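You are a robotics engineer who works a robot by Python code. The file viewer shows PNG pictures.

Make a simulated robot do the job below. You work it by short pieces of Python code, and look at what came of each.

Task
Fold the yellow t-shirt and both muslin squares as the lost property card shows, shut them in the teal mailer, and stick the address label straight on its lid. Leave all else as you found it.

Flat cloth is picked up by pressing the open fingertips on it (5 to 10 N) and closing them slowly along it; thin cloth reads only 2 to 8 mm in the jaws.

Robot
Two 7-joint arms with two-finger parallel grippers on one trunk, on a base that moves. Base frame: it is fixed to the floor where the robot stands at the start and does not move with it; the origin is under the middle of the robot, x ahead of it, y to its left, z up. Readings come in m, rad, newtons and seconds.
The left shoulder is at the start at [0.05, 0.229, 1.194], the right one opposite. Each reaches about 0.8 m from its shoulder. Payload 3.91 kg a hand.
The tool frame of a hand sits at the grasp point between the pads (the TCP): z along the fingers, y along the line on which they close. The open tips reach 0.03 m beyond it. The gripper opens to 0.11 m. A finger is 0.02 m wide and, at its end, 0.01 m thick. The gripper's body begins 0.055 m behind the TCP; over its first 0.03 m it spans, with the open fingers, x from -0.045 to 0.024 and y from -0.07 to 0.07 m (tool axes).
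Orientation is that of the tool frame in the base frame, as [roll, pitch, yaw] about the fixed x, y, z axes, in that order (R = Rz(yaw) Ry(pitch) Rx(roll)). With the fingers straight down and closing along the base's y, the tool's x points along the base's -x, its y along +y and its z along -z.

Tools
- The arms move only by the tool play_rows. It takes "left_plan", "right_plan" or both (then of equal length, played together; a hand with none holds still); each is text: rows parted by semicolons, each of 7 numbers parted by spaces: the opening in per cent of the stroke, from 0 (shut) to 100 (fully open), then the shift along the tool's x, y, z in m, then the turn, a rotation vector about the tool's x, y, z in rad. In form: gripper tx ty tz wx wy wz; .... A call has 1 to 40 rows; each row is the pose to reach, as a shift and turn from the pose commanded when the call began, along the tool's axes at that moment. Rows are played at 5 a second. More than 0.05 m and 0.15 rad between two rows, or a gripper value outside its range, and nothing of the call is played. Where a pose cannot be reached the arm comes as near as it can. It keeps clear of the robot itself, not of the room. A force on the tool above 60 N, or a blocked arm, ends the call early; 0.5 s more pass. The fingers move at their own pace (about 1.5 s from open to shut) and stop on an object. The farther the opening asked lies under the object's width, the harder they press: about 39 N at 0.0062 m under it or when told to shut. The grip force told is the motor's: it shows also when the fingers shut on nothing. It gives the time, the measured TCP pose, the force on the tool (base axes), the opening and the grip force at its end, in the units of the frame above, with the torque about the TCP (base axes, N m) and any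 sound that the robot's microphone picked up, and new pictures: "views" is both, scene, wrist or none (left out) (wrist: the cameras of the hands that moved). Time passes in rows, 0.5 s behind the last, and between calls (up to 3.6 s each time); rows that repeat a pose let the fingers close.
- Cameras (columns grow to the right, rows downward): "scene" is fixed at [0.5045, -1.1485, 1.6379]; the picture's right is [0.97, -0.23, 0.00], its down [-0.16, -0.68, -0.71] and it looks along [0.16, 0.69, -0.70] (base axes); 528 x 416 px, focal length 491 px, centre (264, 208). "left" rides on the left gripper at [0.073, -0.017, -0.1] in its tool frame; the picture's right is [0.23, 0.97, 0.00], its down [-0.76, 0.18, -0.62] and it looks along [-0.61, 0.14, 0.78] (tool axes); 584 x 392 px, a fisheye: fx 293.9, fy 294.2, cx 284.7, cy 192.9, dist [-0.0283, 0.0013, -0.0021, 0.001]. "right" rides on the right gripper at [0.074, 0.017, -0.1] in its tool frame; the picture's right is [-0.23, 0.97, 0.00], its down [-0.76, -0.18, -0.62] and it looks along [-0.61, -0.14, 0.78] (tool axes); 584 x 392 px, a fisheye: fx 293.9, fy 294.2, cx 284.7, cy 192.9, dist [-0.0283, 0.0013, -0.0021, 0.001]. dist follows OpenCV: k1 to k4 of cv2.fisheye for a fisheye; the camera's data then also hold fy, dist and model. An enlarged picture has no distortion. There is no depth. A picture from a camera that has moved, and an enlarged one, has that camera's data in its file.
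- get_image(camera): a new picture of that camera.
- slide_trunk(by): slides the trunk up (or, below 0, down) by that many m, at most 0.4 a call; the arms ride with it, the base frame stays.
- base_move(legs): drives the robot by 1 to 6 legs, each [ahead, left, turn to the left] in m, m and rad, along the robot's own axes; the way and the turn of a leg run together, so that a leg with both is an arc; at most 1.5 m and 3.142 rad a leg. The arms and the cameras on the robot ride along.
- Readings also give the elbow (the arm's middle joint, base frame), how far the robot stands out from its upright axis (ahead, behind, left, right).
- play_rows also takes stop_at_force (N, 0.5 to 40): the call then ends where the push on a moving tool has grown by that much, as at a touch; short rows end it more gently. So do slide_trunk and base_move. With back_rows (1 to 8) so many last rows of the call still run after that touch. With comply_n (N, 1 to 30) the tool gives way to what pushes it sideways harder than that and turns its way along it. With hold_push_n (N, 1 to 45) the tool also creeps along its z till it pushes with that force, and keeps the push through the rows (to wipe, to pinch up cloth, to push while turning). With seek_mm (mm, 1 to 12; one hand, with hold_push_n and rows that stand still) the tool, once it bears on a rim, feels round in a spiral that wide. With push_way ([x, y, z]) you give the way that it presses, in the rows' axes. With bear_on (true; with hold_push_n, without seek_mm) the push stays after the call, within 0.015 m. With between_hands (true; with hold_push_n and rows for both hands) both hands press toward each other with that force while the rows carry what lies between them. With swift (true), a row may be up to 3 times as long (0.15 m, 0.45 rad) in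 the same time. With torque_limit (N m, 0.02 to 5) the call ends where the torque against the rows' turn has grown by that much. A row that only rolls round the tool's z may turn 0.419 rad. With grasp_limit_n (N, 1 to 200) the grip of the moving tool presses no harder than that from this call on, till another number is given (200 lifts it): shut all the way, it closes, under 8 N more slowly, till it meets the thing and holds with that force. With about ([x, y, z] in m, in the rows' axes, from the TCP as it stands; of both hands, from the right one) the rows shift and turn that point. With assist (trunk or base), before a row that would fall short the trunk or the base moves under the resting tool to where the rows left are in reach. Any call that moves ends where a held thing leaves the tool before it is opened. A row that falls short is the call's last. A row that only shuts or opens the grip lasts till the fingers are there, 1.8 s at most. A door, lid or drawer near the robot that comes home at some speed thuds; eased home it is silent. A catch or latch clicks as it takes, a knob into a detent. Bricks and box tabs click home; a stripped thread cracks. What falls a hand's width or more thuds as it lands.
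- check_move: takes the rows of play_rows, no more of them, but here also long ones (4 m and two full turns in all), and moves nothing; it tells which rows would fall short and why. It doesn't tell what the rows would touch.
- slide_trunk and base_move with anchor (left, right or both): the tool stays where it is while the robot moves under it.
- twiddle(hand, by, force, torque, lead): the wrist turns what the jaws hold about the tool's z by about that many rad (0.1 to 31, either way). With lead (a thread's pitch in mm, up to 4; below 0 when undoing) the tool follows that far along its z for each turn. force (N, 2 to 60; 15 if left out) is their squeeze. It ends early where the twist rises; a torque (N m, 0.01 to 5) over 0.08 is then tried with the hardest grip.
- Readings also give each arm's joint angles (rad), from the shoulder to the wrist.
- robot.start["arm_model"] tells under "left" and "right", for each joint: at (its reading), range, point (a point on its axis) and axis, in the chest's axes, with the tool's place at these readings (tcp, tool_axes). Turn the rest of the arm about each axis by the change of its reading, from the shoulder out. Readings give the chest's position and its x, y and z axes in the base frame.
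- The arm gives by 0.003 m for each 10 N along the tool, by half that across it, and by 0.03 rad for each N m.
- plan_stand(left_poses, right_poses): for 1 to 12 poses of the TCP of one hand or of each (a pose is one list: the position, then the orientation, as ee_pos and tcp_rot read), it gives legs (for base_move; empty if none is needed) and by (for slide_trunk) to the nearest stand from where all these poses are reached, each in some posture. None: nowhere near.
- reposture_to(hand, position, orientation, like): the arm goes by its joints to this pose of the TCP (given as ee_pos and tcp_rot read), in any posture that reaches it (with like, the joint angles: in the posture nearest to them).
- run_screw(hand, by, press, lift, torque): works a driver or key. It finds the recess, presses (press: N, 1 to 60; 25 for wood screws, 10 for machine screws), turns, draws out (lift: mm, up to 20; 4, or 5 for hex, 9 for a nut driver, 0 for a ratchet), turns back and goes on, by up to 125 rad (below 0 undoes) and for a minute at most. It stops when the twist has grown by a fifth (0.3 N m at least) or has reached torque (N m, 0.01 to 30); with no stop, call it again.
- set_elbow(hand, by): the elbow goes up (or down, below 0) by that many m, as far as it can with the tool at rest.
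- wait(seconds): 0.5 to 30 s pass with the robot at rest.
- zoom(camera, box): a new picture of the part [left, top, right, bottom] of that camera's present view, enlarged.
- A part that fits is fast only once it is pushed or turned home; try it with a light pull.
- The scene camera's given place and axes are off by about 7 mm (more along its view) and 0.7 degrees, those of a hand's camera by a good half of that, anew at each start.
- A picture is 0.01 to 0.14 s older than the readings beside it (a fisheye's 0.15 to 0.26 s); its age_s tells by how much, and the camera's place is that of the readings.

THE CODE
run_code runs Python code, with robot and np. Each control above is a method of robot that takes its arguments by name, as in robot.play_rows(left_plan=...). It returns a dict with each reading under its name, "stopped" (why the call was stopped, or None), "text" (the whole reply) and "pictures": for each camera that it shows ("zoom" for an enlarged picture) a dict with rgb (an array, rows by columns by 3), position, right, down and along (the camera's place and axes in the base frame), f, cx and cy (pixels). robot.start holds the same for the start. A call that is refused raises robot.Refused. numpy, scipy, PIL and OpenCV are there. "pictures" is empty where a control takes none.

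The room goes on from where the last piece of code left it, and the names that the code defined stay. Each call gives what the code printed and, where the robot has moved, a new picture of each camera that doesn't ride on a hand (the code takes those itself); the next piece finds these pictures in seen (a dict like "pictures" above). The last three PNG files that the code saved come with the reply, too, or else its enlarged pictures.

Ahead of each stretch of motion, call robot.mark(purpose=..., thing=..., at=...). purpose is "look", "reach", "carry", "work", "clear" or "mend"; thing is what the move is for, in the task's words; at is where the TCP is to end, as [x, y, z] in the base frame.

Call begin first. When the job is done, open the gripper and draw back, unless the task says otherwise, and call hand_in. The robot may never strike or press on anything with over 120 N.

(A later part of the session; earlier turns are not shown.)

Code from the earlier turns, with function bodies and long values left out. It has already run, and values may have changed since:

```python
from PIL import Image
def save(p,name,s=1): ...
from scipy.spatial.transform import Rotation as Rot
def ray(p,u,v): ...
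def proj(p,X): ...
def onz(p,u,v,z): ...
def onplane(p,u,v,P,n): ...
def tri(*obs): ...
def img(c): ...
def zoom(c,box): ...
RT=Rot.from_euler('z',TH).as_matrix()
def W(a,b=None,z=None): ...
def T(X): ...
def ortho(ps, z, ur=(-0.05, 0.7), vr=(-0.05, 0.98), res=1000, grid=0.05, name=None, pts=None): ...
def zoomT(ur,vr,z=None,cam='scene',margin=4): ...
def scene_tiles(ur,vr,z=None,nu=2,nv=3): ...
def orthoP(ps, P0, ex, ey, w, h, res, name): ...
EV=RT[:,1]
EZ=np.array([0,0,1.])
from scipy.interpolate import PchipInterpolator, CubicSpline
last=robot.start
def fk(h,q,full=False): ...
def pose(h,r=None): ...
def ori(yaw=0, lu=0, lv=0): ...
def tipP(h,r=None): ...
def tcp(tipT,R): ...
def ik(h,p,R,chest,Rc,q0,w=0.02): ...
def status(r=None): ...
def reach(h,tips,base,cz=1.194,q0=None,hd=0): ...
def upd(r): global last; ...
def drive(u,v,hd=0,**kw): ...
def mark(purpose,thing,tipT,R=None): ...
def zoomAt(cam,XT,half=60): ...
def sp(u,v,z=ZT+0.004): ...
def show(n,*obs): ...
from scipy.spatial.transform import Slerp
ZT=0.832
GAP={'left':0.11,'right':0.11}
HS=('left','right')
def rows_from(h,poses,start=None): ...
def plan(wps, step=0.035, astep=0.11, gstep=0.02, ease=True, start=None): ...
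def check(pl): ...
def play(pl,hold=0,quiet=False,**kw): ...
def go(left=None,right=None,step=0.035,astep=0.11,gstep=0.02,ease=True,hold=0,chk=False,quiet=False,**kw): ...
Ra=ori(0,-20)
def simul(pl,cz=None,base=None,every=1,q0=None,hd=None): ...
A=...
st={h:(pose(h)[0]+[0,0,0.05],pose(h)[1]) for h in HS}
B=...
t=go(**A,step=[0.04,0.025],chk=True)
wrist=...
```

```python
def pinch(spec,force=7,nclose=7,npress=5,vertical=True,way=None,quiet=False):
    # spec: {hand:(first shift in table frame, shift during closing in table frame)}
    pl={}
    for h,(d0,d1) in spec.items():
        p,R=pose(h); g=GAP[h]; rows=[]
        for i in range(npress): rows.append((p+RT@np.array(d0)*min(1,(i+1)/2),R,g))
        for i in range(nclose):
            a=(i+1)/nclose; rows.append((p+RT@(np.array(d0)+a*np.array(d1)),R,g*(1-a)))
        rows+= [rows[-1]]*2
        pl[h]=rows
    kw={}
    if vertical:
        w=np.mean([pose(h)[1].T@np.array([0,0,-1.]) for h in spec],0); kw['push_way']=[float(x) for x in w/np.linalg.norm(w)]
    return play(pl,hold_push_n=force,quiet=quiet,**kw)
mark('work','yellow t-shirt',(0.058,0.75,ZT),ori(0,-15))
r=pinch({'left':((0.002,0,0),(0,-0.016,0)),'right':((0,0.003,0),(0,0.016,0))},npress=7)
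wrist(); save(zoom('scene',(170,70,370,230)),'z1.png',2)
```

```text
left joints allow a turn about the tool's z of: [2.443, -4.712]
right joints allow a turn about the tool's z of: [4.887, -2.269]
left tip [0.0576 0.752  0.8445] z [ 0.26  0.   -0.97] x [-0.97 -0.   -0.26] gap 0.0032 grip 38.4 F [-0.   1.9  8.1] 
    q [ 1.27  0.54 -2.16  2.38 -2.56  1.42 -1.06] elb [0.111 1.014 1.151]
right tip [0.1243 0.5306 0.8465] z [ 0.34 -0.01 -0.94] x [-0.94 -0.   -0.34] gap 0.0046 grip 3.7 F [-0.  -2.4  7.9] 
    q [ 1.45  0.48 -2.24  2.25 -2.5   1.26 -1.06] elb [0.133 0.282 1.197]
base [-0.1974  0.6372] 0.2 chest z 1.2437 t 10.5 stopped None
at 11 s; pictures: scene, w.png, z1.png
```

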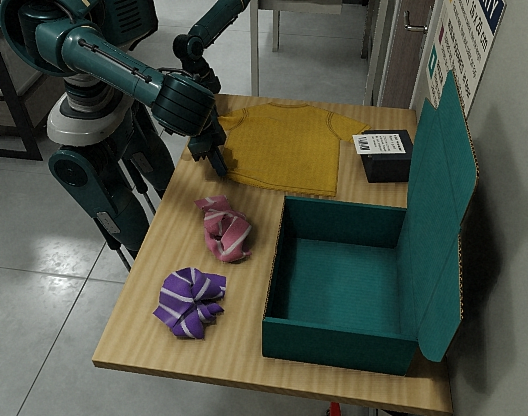

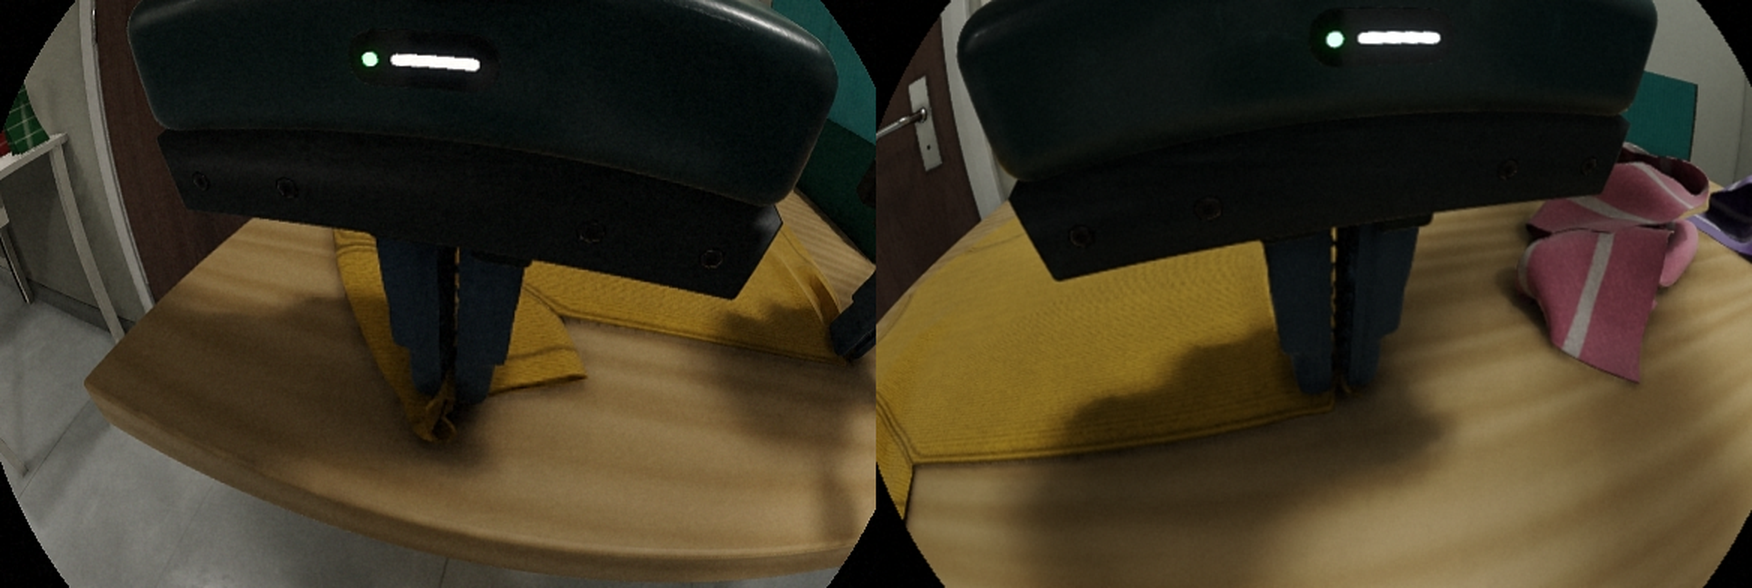

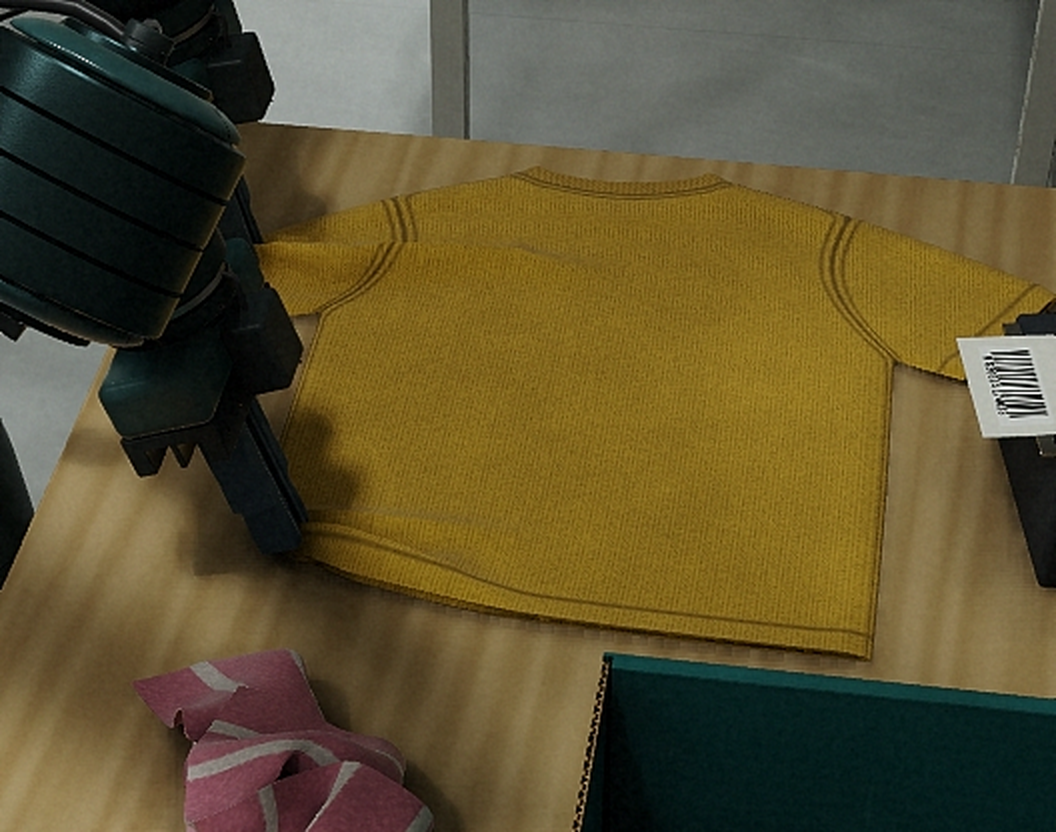

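```python
r=robot.get_image(camera='right'); print(r.keys()); print(r['text'])
def tipzoom(name='t.png',half=55,hands=HS):
    a=[]
    for h in hands:
        z=zoomAt(h,tipP(h),half); a.append(z['rgb'][::-1,::-1])
    im=np.hstack(a).astype(float); im=255*(im/255)**0.7
    im=Image.fromarray(im.astype(np.uint8)); im.resize((int(im.width*1.3),int(im.height*1.3)),Image.LANCZOS).save(name)
tipzoom()
zs=[zoom('left',b) for b in [(0,290,200,392),(384,290,584,392),(192,330,392,392)]]+[zoom('right',b) for b in [(0,290,200,392),(384,290,584,392),(192,330,392,392)]]
Image.fromarray(np.vstack([np.hstack([z['rgb'][::-1,::-1] for z in (zs[1],zs[2],zs[0])]),np.hstack([z['rgb'][::-1,::-1] for z in (zs[4],zs[5],zs[3])])])).save('z2.png')
```

```text
dict_keys(['stopped', 'text', 'taken', 'pictures'])
taken
at 11 s; pictures: t.png, z2.png
```

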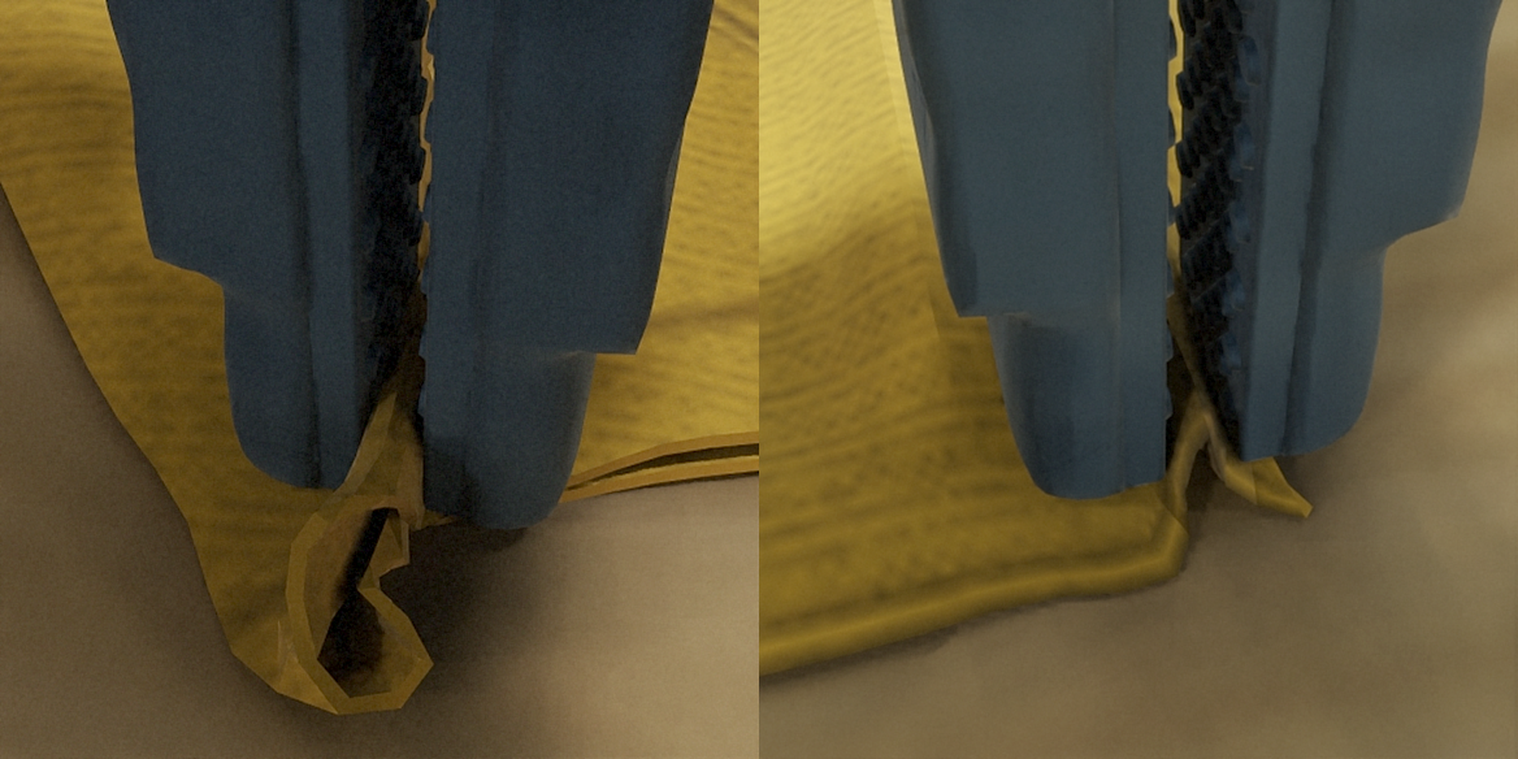

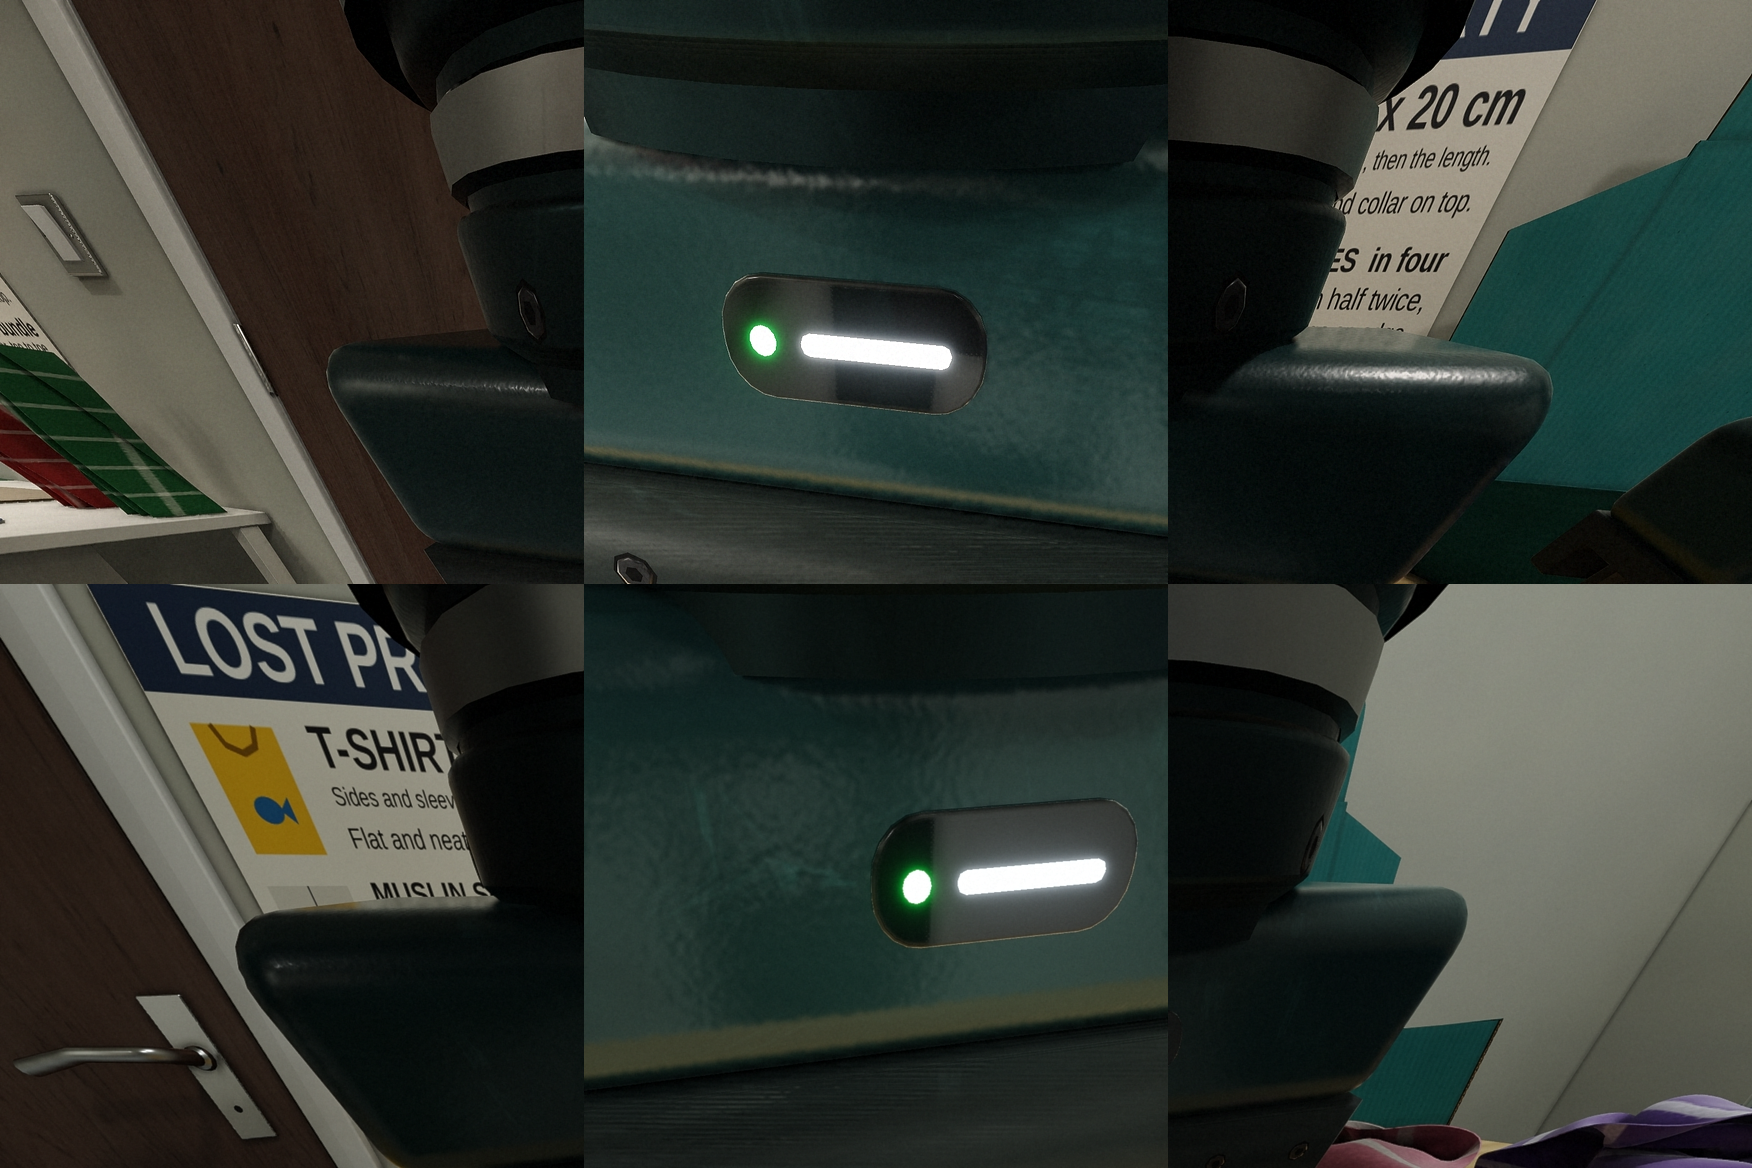

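```python
ZC=0.843
def arc(u0,u1,v0,v1,h,z0,z1,l0,l1,n=6,yaw=0,g=0):
    w=[]
    for i in range(1,n+1):
        a=i/n; c=(1-np.cos(np.pi*a))/2; c=0.75*c+0.25*a
        w.append(((u0+(u1-u0)*c,v0+(v1-v0)*a,z0+(z1-z0)*a+h*np.sin(np.pi*a)),ori(yaw,l0+(l1-l0)*a),g))
    return w
F=dict(left=arc(0.058,0.285,0.752,0.752,0.085,ZC,ZC+0.018,-15,27),right=arc(0.124,0.228,0.531,0.531,0.036,ZC+0.003,ZC+0.016,-20,40),step=0.02,astep=0.08)
t=go(**F,chk=True)
if 'short' not in t:
    mark('work','yellow t-shirt',(0.285,0.752,ZC+0.018),ori(0,27))
    go(**F)
    wrist(); save(zoom('scene',(170,70,370,230)),'z1.png',2)
```

```text
17 rows: every row is in reach
left joints allow a turn about the tool's z of: [0.349, -5.585]
right joints allow a turn about the tool's z of: [5.585, -0.524]
left tip [0.2847 0.7505 0.8583] z [-0.45 -0.   -0.89] x [-0.89  0.    0.45] gap 0.0032 grip 39.1 F [-0.2  0.2  1.3] 
    q [ 1.32  0.19 -1.79  0.82 -1.29  1.58 -2.54] elb [0.151 0.907 1.162]
right tip [0.2273 0.5319 0.8578] z [-0.64  0.   -0.77] x [-0.77 -0.    0.64] gap 0.0028 grip 38.5 F [-0.7 -0.3  4.2] 
    q [ 1.33  0.17 -1.96  0.85 -1.03  1.65 -2.53] elb [0.151 0.375 1.163]
base [-0.1974  0.6372] 0.2 chest z 1.244 t 14.5 stopped None
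at 14 s; pictures: scene, w.png, z1.png
```

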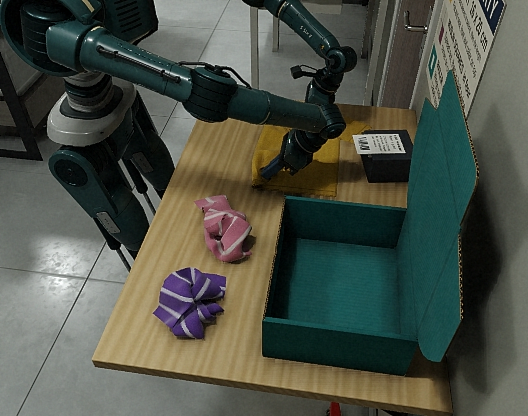

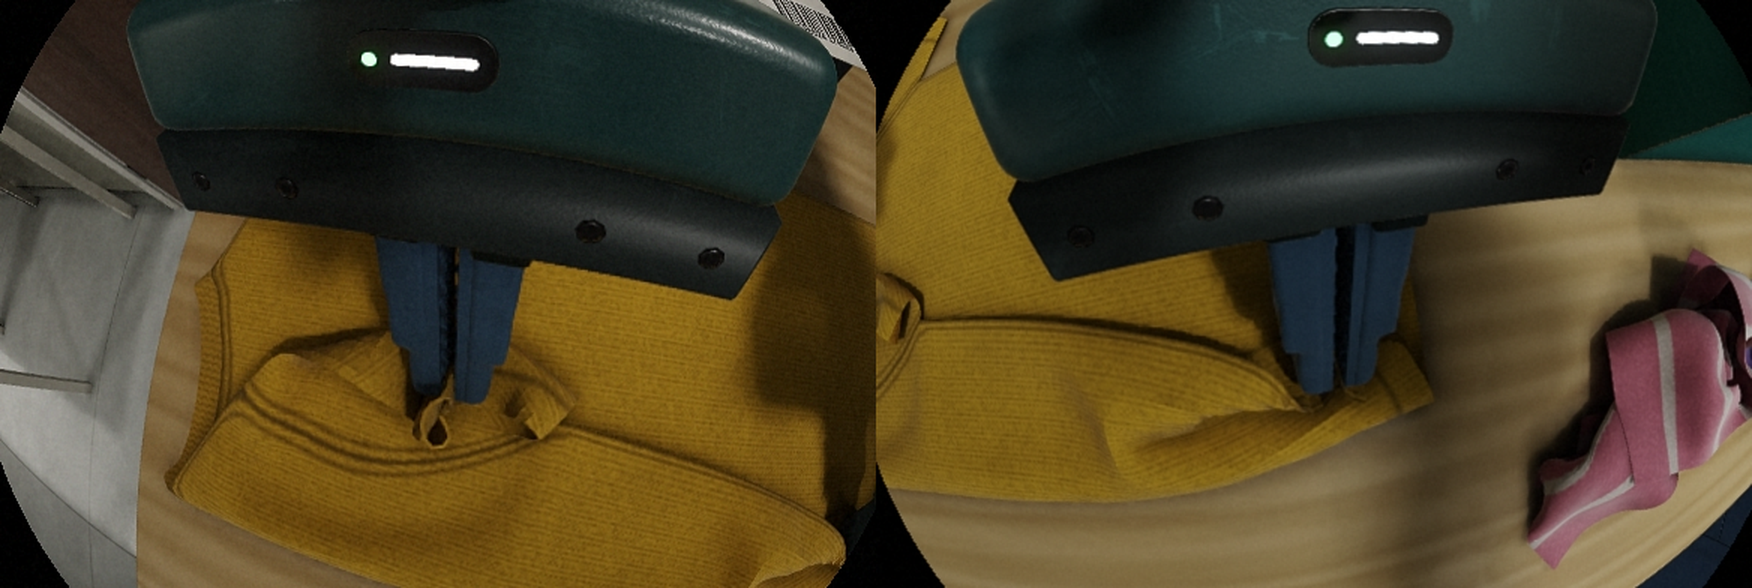

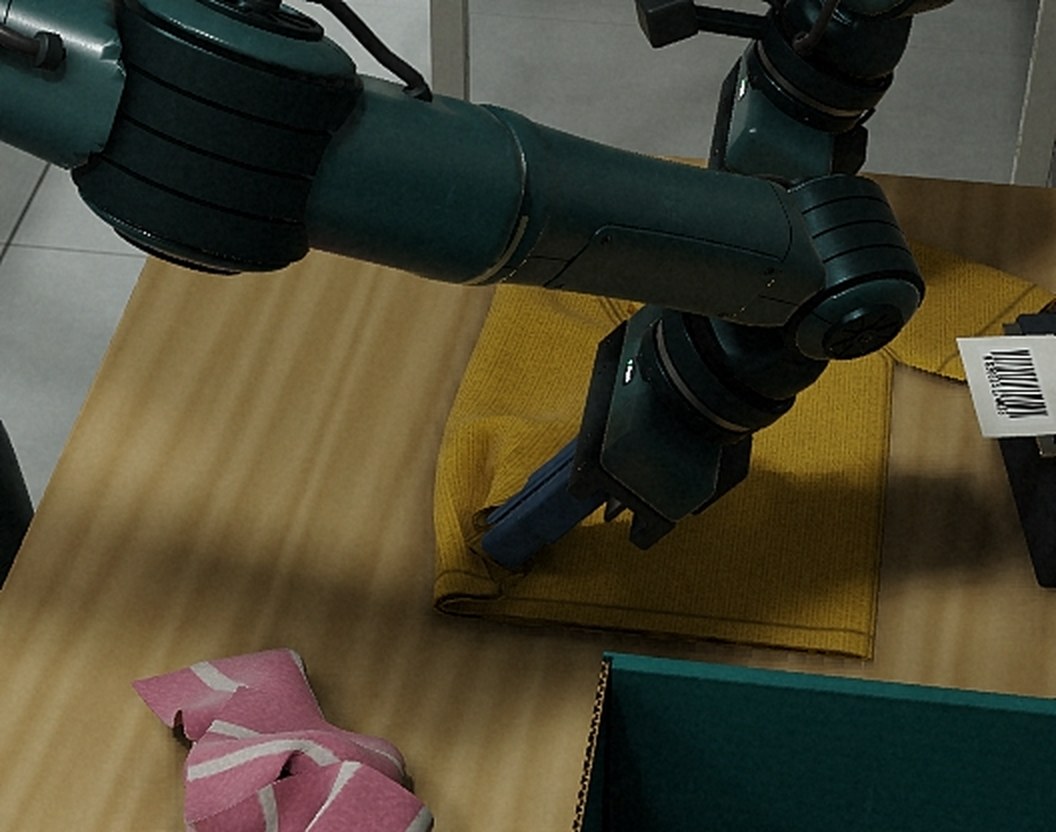

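```python
def camtiles(cam,ur,vr,z,nu=2,nv=2):
    ps=[img(cam)]
    us=np.linspace(*ur,nu+1); vs=np.linspace(*vr,nv+1)
    for i in range(nu):
        for j in range(nv):
            try: ps.append(zoomT(us[i:i+2],vs[j:j+2],z,cam))
            except Exception as e: pass
    return ps
def bright(name,g=0.75):
    a=np.array(Image.open(name).convert('RGB')).astype(float); Image.fromarray((255*(a/255)**g).astype(np.uint8)).save(name)
def ortho3(z,ur,vr,res=1500,cams=('left','right','scene'),grid=0.02,vert=True,name='o.png',tiles=True):
    ims=[]
    for c in cams:
        ps=camtiles(c,ur,vr,z) if (tiles and c=='scene') else [img(c)]
        ortho(ps,z,ur=ur,vr=vr,res=res,grid=grid,name='tmp.png'); ims.append(np.array(Image.open('tmp.png')))
    import os; os.remove('tmp.png')
    Image.fromarray(np.vstack(ims) if vert else np.hstack(ims)).save(name); bright(name)
ortho3(0.842,(0.13,0.37),(0.46,0.9),res=2200)
tipzoom(half=80)
```

```text
at 14 s; pictures: o.png, t.png
```

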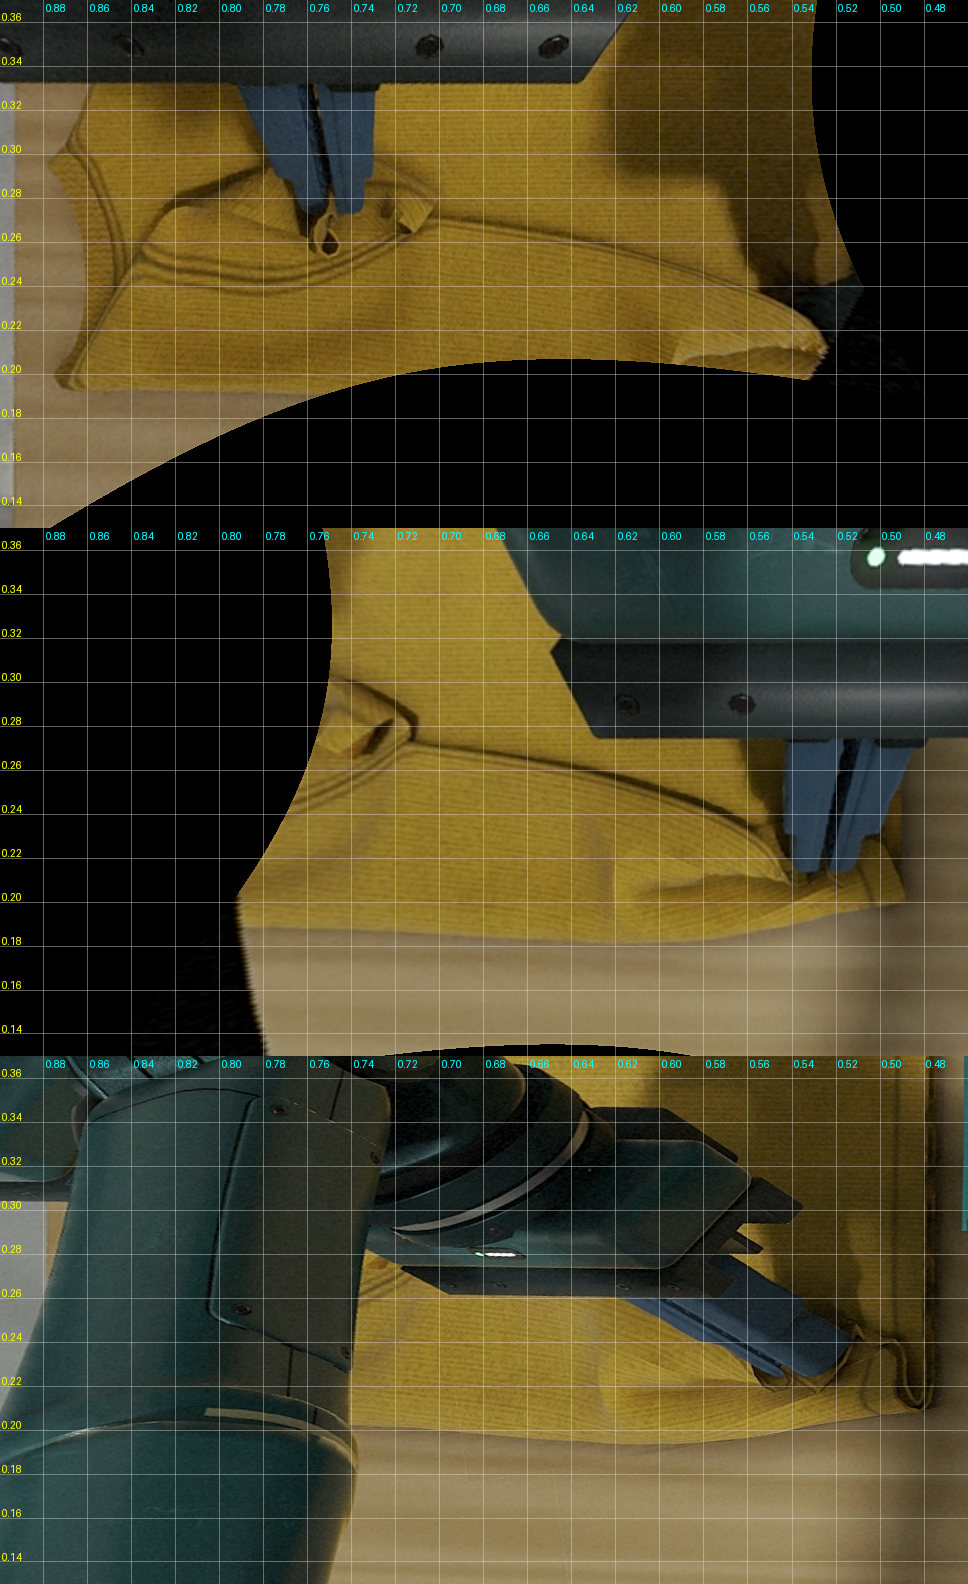

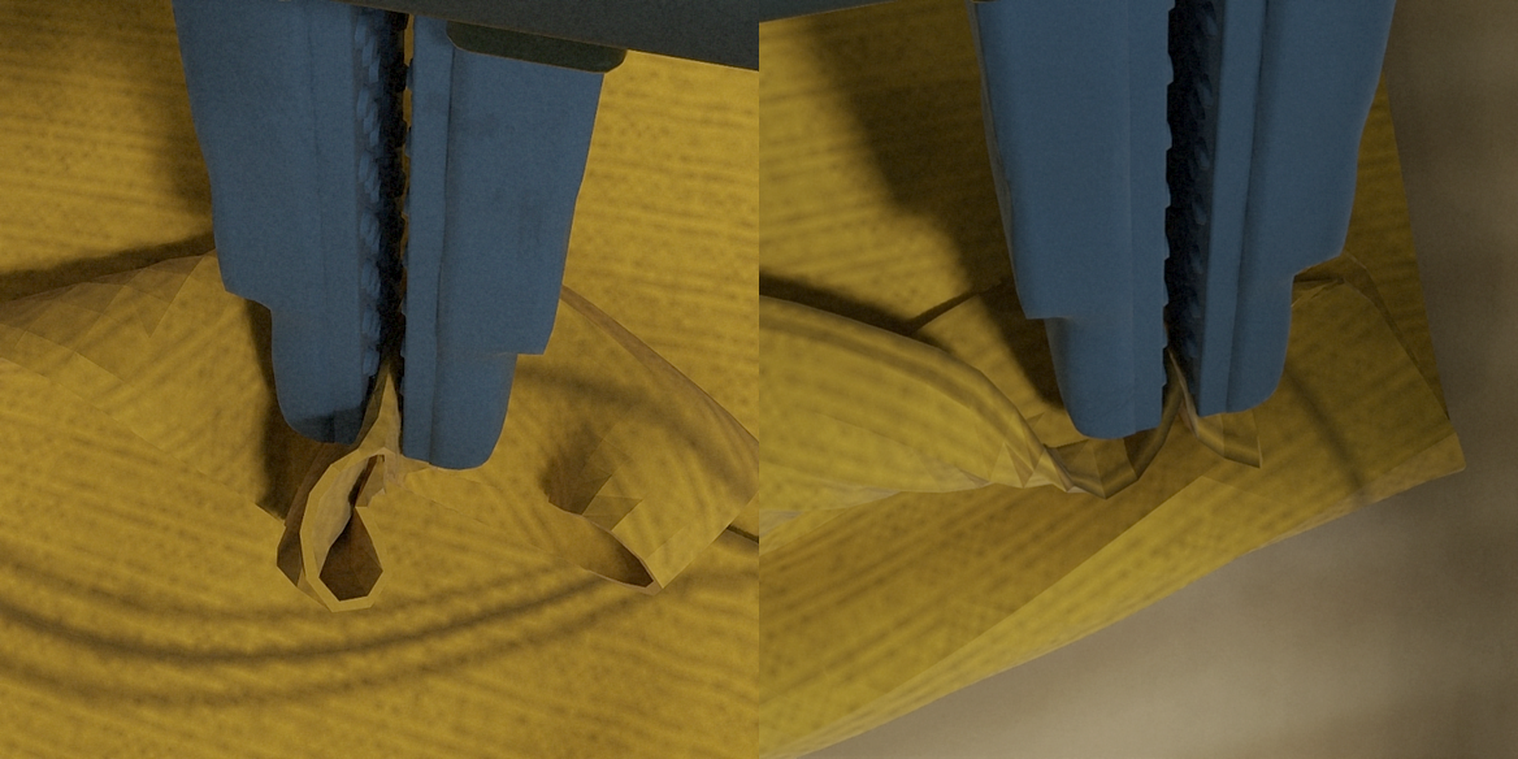

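```python
F=dict(left=[((0.245,0.752,ZC+0.07),ori(0,25),0),((0.205,0.752,ZC+0.092),ori(0,25),0),((0.235,0.752,ZC+0.065),ori(0,31),0),((0.258,0.752,ZC+0.022),ori(0,35),0)],
       right=[((0.212,0.53,ZC+0.035),ori(0,40),0),((0.198,0.53,ZC+0.044),ori(0,40),0),((0.208,0.53,ZC+0.035),ori(0,43),0),((0.216,0.53,ZC+0.022),ori(0,45),0)],step=0.02,astep=0.08)
t=go(**F,chk=True)
if 'short' not in t:
    mark('mend','yellow t-shirt',(0.258,0.752,ZC+0.022),ori(0,35))
    go(**F)
    ortho3(0.842,(0.13,0.37),(0.46,0.9),res=2200)
```

```text
12 rows: every row is in reach
left joints allow a turn about the tool's z of: [0.349, -5.76]
right joints allow a turn about the tool's z of: [5.76, -0.349]
left tip [0.2581 0.7521 0.8646] z [-0.57  0.01 -0.82] x [-0.82 -0.01  0.57] gap 0.0032 grip 39.0 F [0.4 0.6 1.2] 
    q [ 1.3   0.17 -1.81  0.78 -1.22  1.69 -2.54] elb [0.15  0.901 1.158]
right tip [0.2159 0.5302 0.8643] z [-0.71  0.   -0.71] x [-0.71 -0.01  0.71] gap 0.0028 grip 38.4 F [-0.2 -0.2  0.8] 
    q [ 1.31  0.16 -1.95  0.81 -1.01  1.73 -2.56] elb [0.151 0.379 1.157]
base [-0.1974  0.6372] 0.2 chest z 1.245 t 17.4 stopped None
at 17 s; pictures: scene, o.png
```

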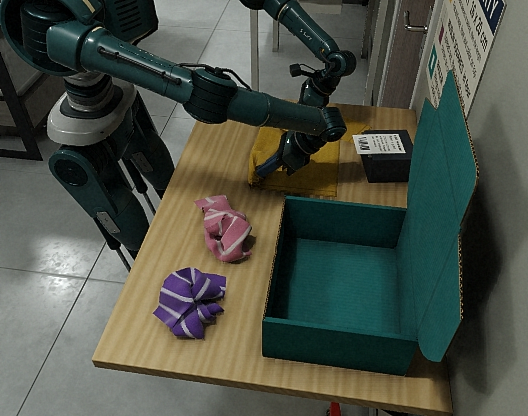

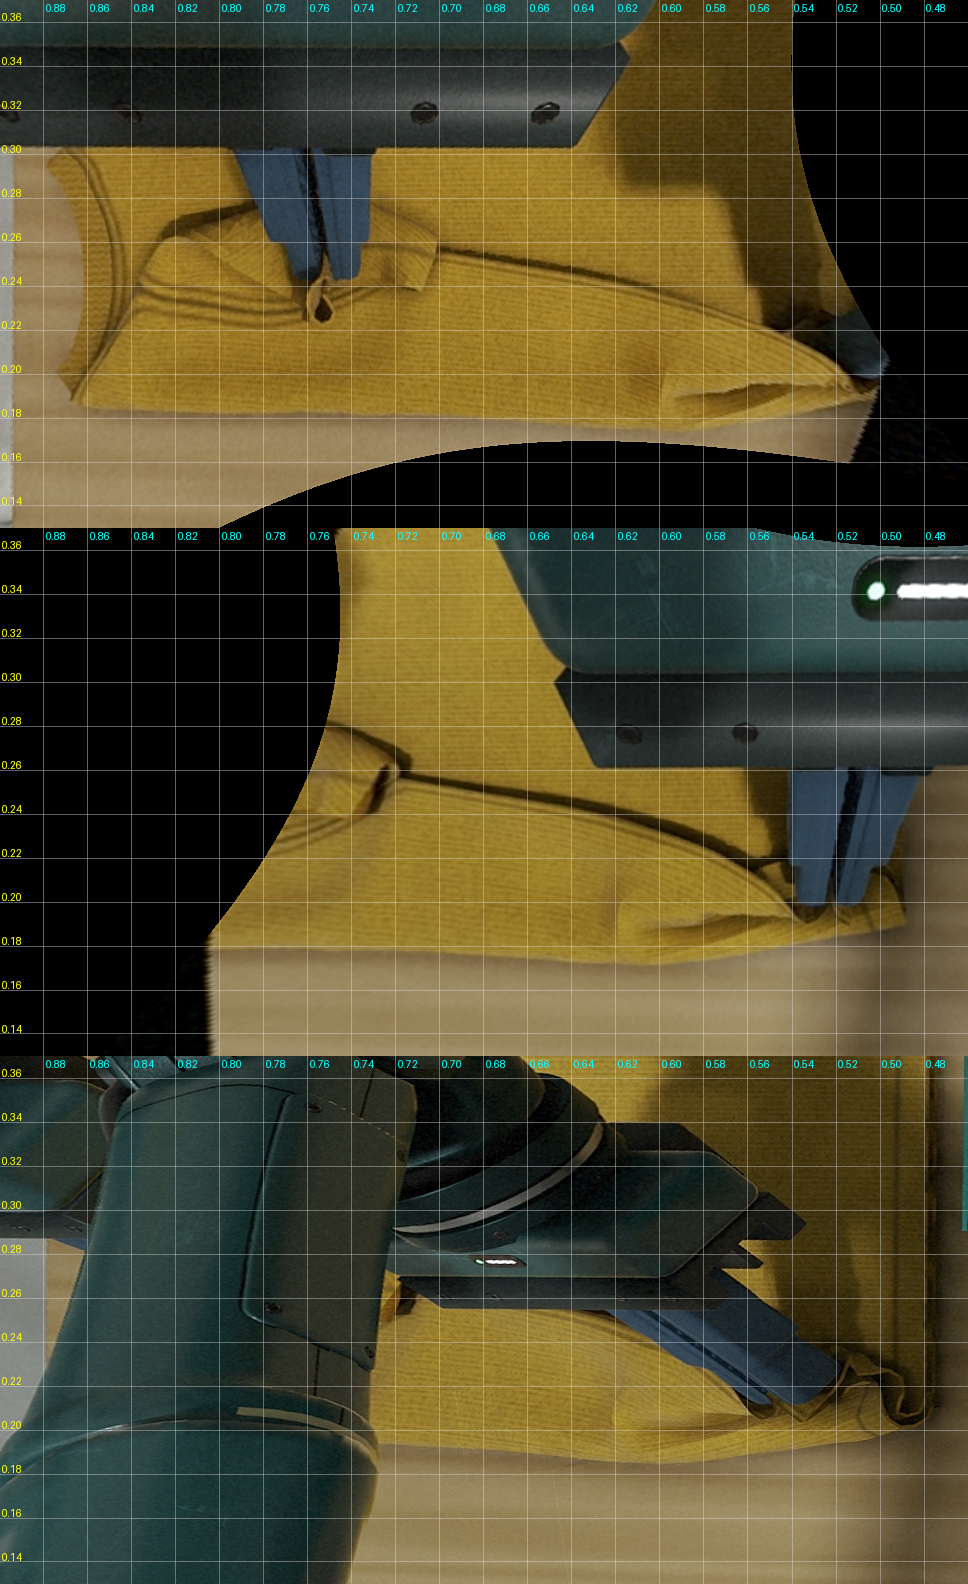

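```python
F=dict(left=[((0.260,0.764,ZC+0.024),ori(0,35),0.03),((0.285,0.768,ZC+0.06),ori(0,22),0.04),((0.33,0.77,ZC+0.11),ori(0,0),0.04)],
       right=[((0.218,0.518,ZC+0.024),ori(0,45),0.03),((0.245,0.514,ZC+0.06),ori(0,30),0.04),((0.30,0.514,ZC+0.11),ori(0,5),0.04)],step=0.025,gstep=0.008)
t=go(**F,chk=True)
if 'short' not in t:
    mark('clear','yellow t-shirt',(0.33,0.77,ZC+0.11),ori(0,0))
    go(**F)
    ortho3(0.842,(0.13,0.52),(0.46,0.9),res=1400,vert=False)
    wrist(); save(zoom('scene',(220,80,380,220)),'z1.png',2)
```

```text
12 rows: every row is in reach
left joints allow a turn about the tool's z of: [0.698, -5.236]
right joints allow a turn about the tool's z of: [5.411, -0.698]
left tip [0.3305 0.7698 0.9529] z [-0.01 -0.01 -1.  ] x [-1.    0.    0.01] gap 0.0395 grip 0.0 F [-0.1 -0.  -0.1] 
    q [ 1.58  0.47 -1.82  1.4  -1.5   1.33 -2.23] elb [0.139 0.99  1.243]
right tip [0.3001 0.5142 0.9533] z [-0.09 -0.01 -1.  ] x [-1.    0.    0.09] gap 0.0392 grip 0.0 F [-0.4  0.1 -0.1] 
    q [ 1.69  0.44 -1.98  1.45 -1.34  1.29 -2.2 ] elb [0.141 0.294 1.27 ]
base [-0.1974  0.6372] 0.2 chest z 1.2436 t 20.7 stopped None
at 21 s; pictures: scene, o.png, w.png, z1.png
```

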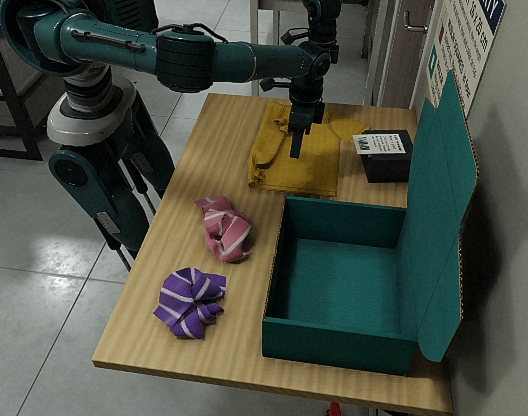

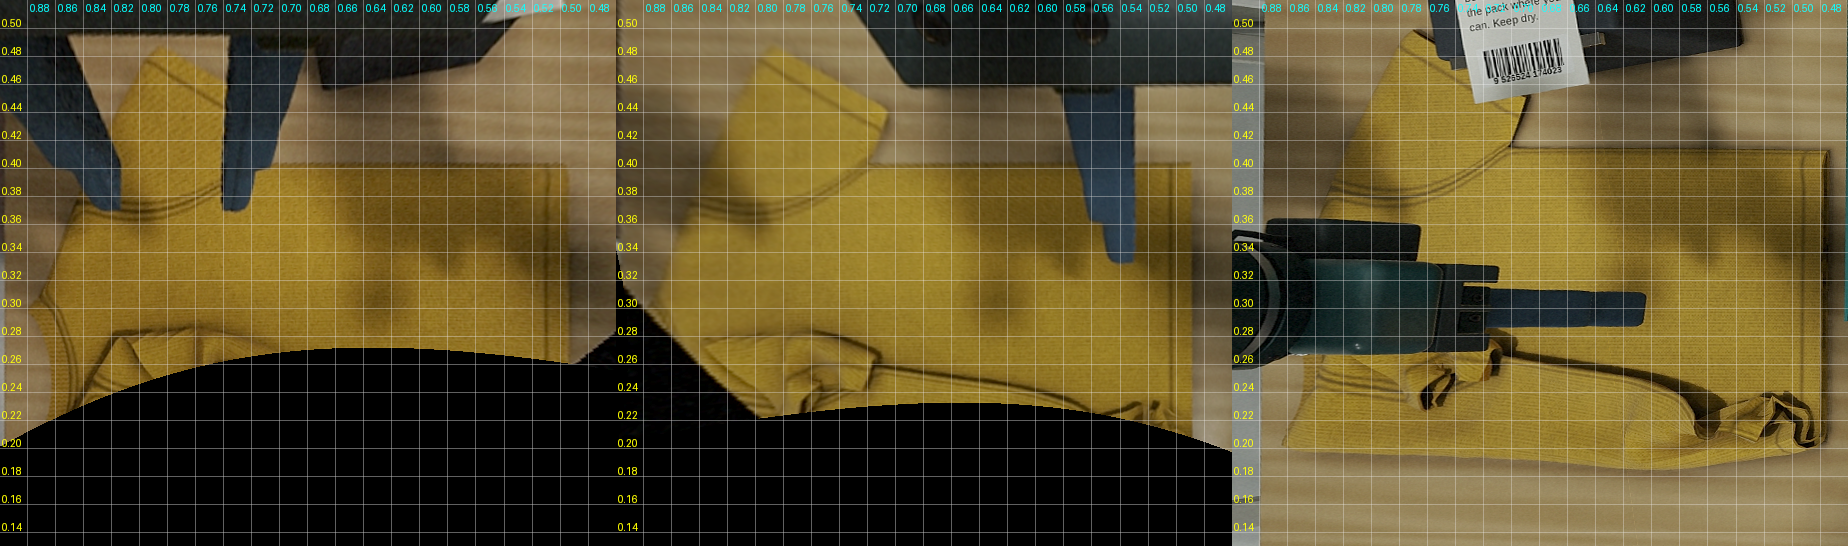

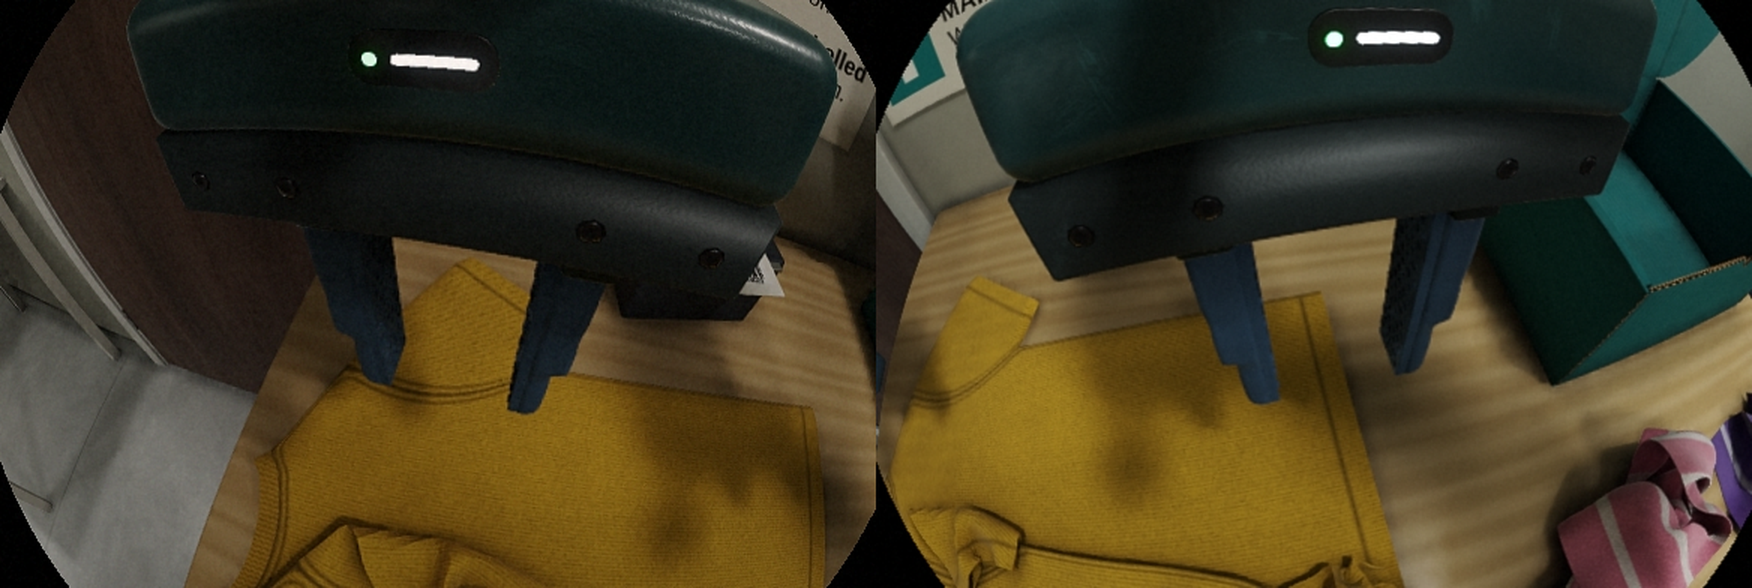

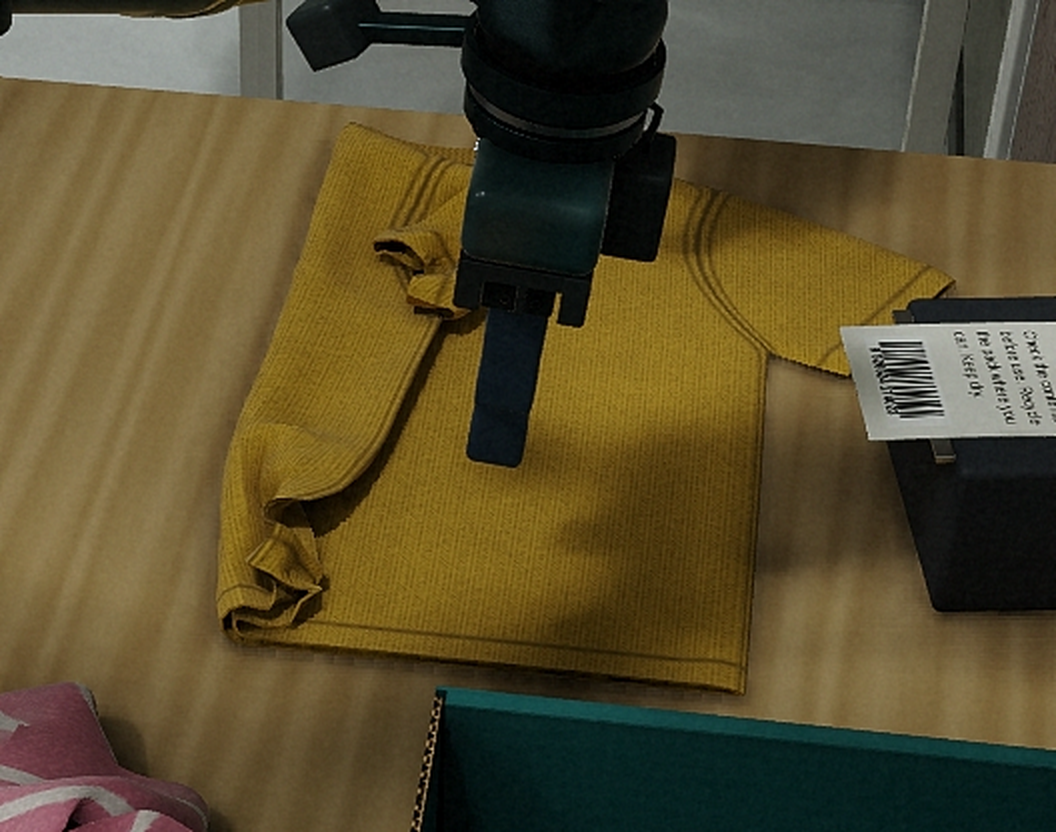

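```python
zs=[zoom('left',b) for b in [(0,250,140,392)]]+[zoom('right',b) for b in [(444,250,584,392)]]
orthoP([zs[0]],W(0.63,0.95,1.2),-EV,-EZ,0.55,0.3,1600,'c1.png');orthoP([zs[1]],W(0.63,0.95,1.2),-EV,-EZ,0.55,0.3,1600,'c2.png')
Image.fromarray(np.hstack([np.array(Image.open(n)) for n in ('c1.png','c2.png')])).save('card.png'); bright('card.png')
import os; os.remove('c1.png'); os.remove('c2.png')
save(zoom('scene',(240,145,300,200)),'z1.png',2); bright('z1.png')
a=zoom('right',(250,0,450,60)); b_=zoom('right',(420,0,584,80)); c_=zoom('left',(230,0,400,60))
Image.fromarray(np.hstack([z['rgb'][::-1,::-1] for z in (c_,b_,a)])).save('z2.png'); bright('z2.png')
```

```text
at 21 s; pictures: card.png, z1.png, z2.png
```

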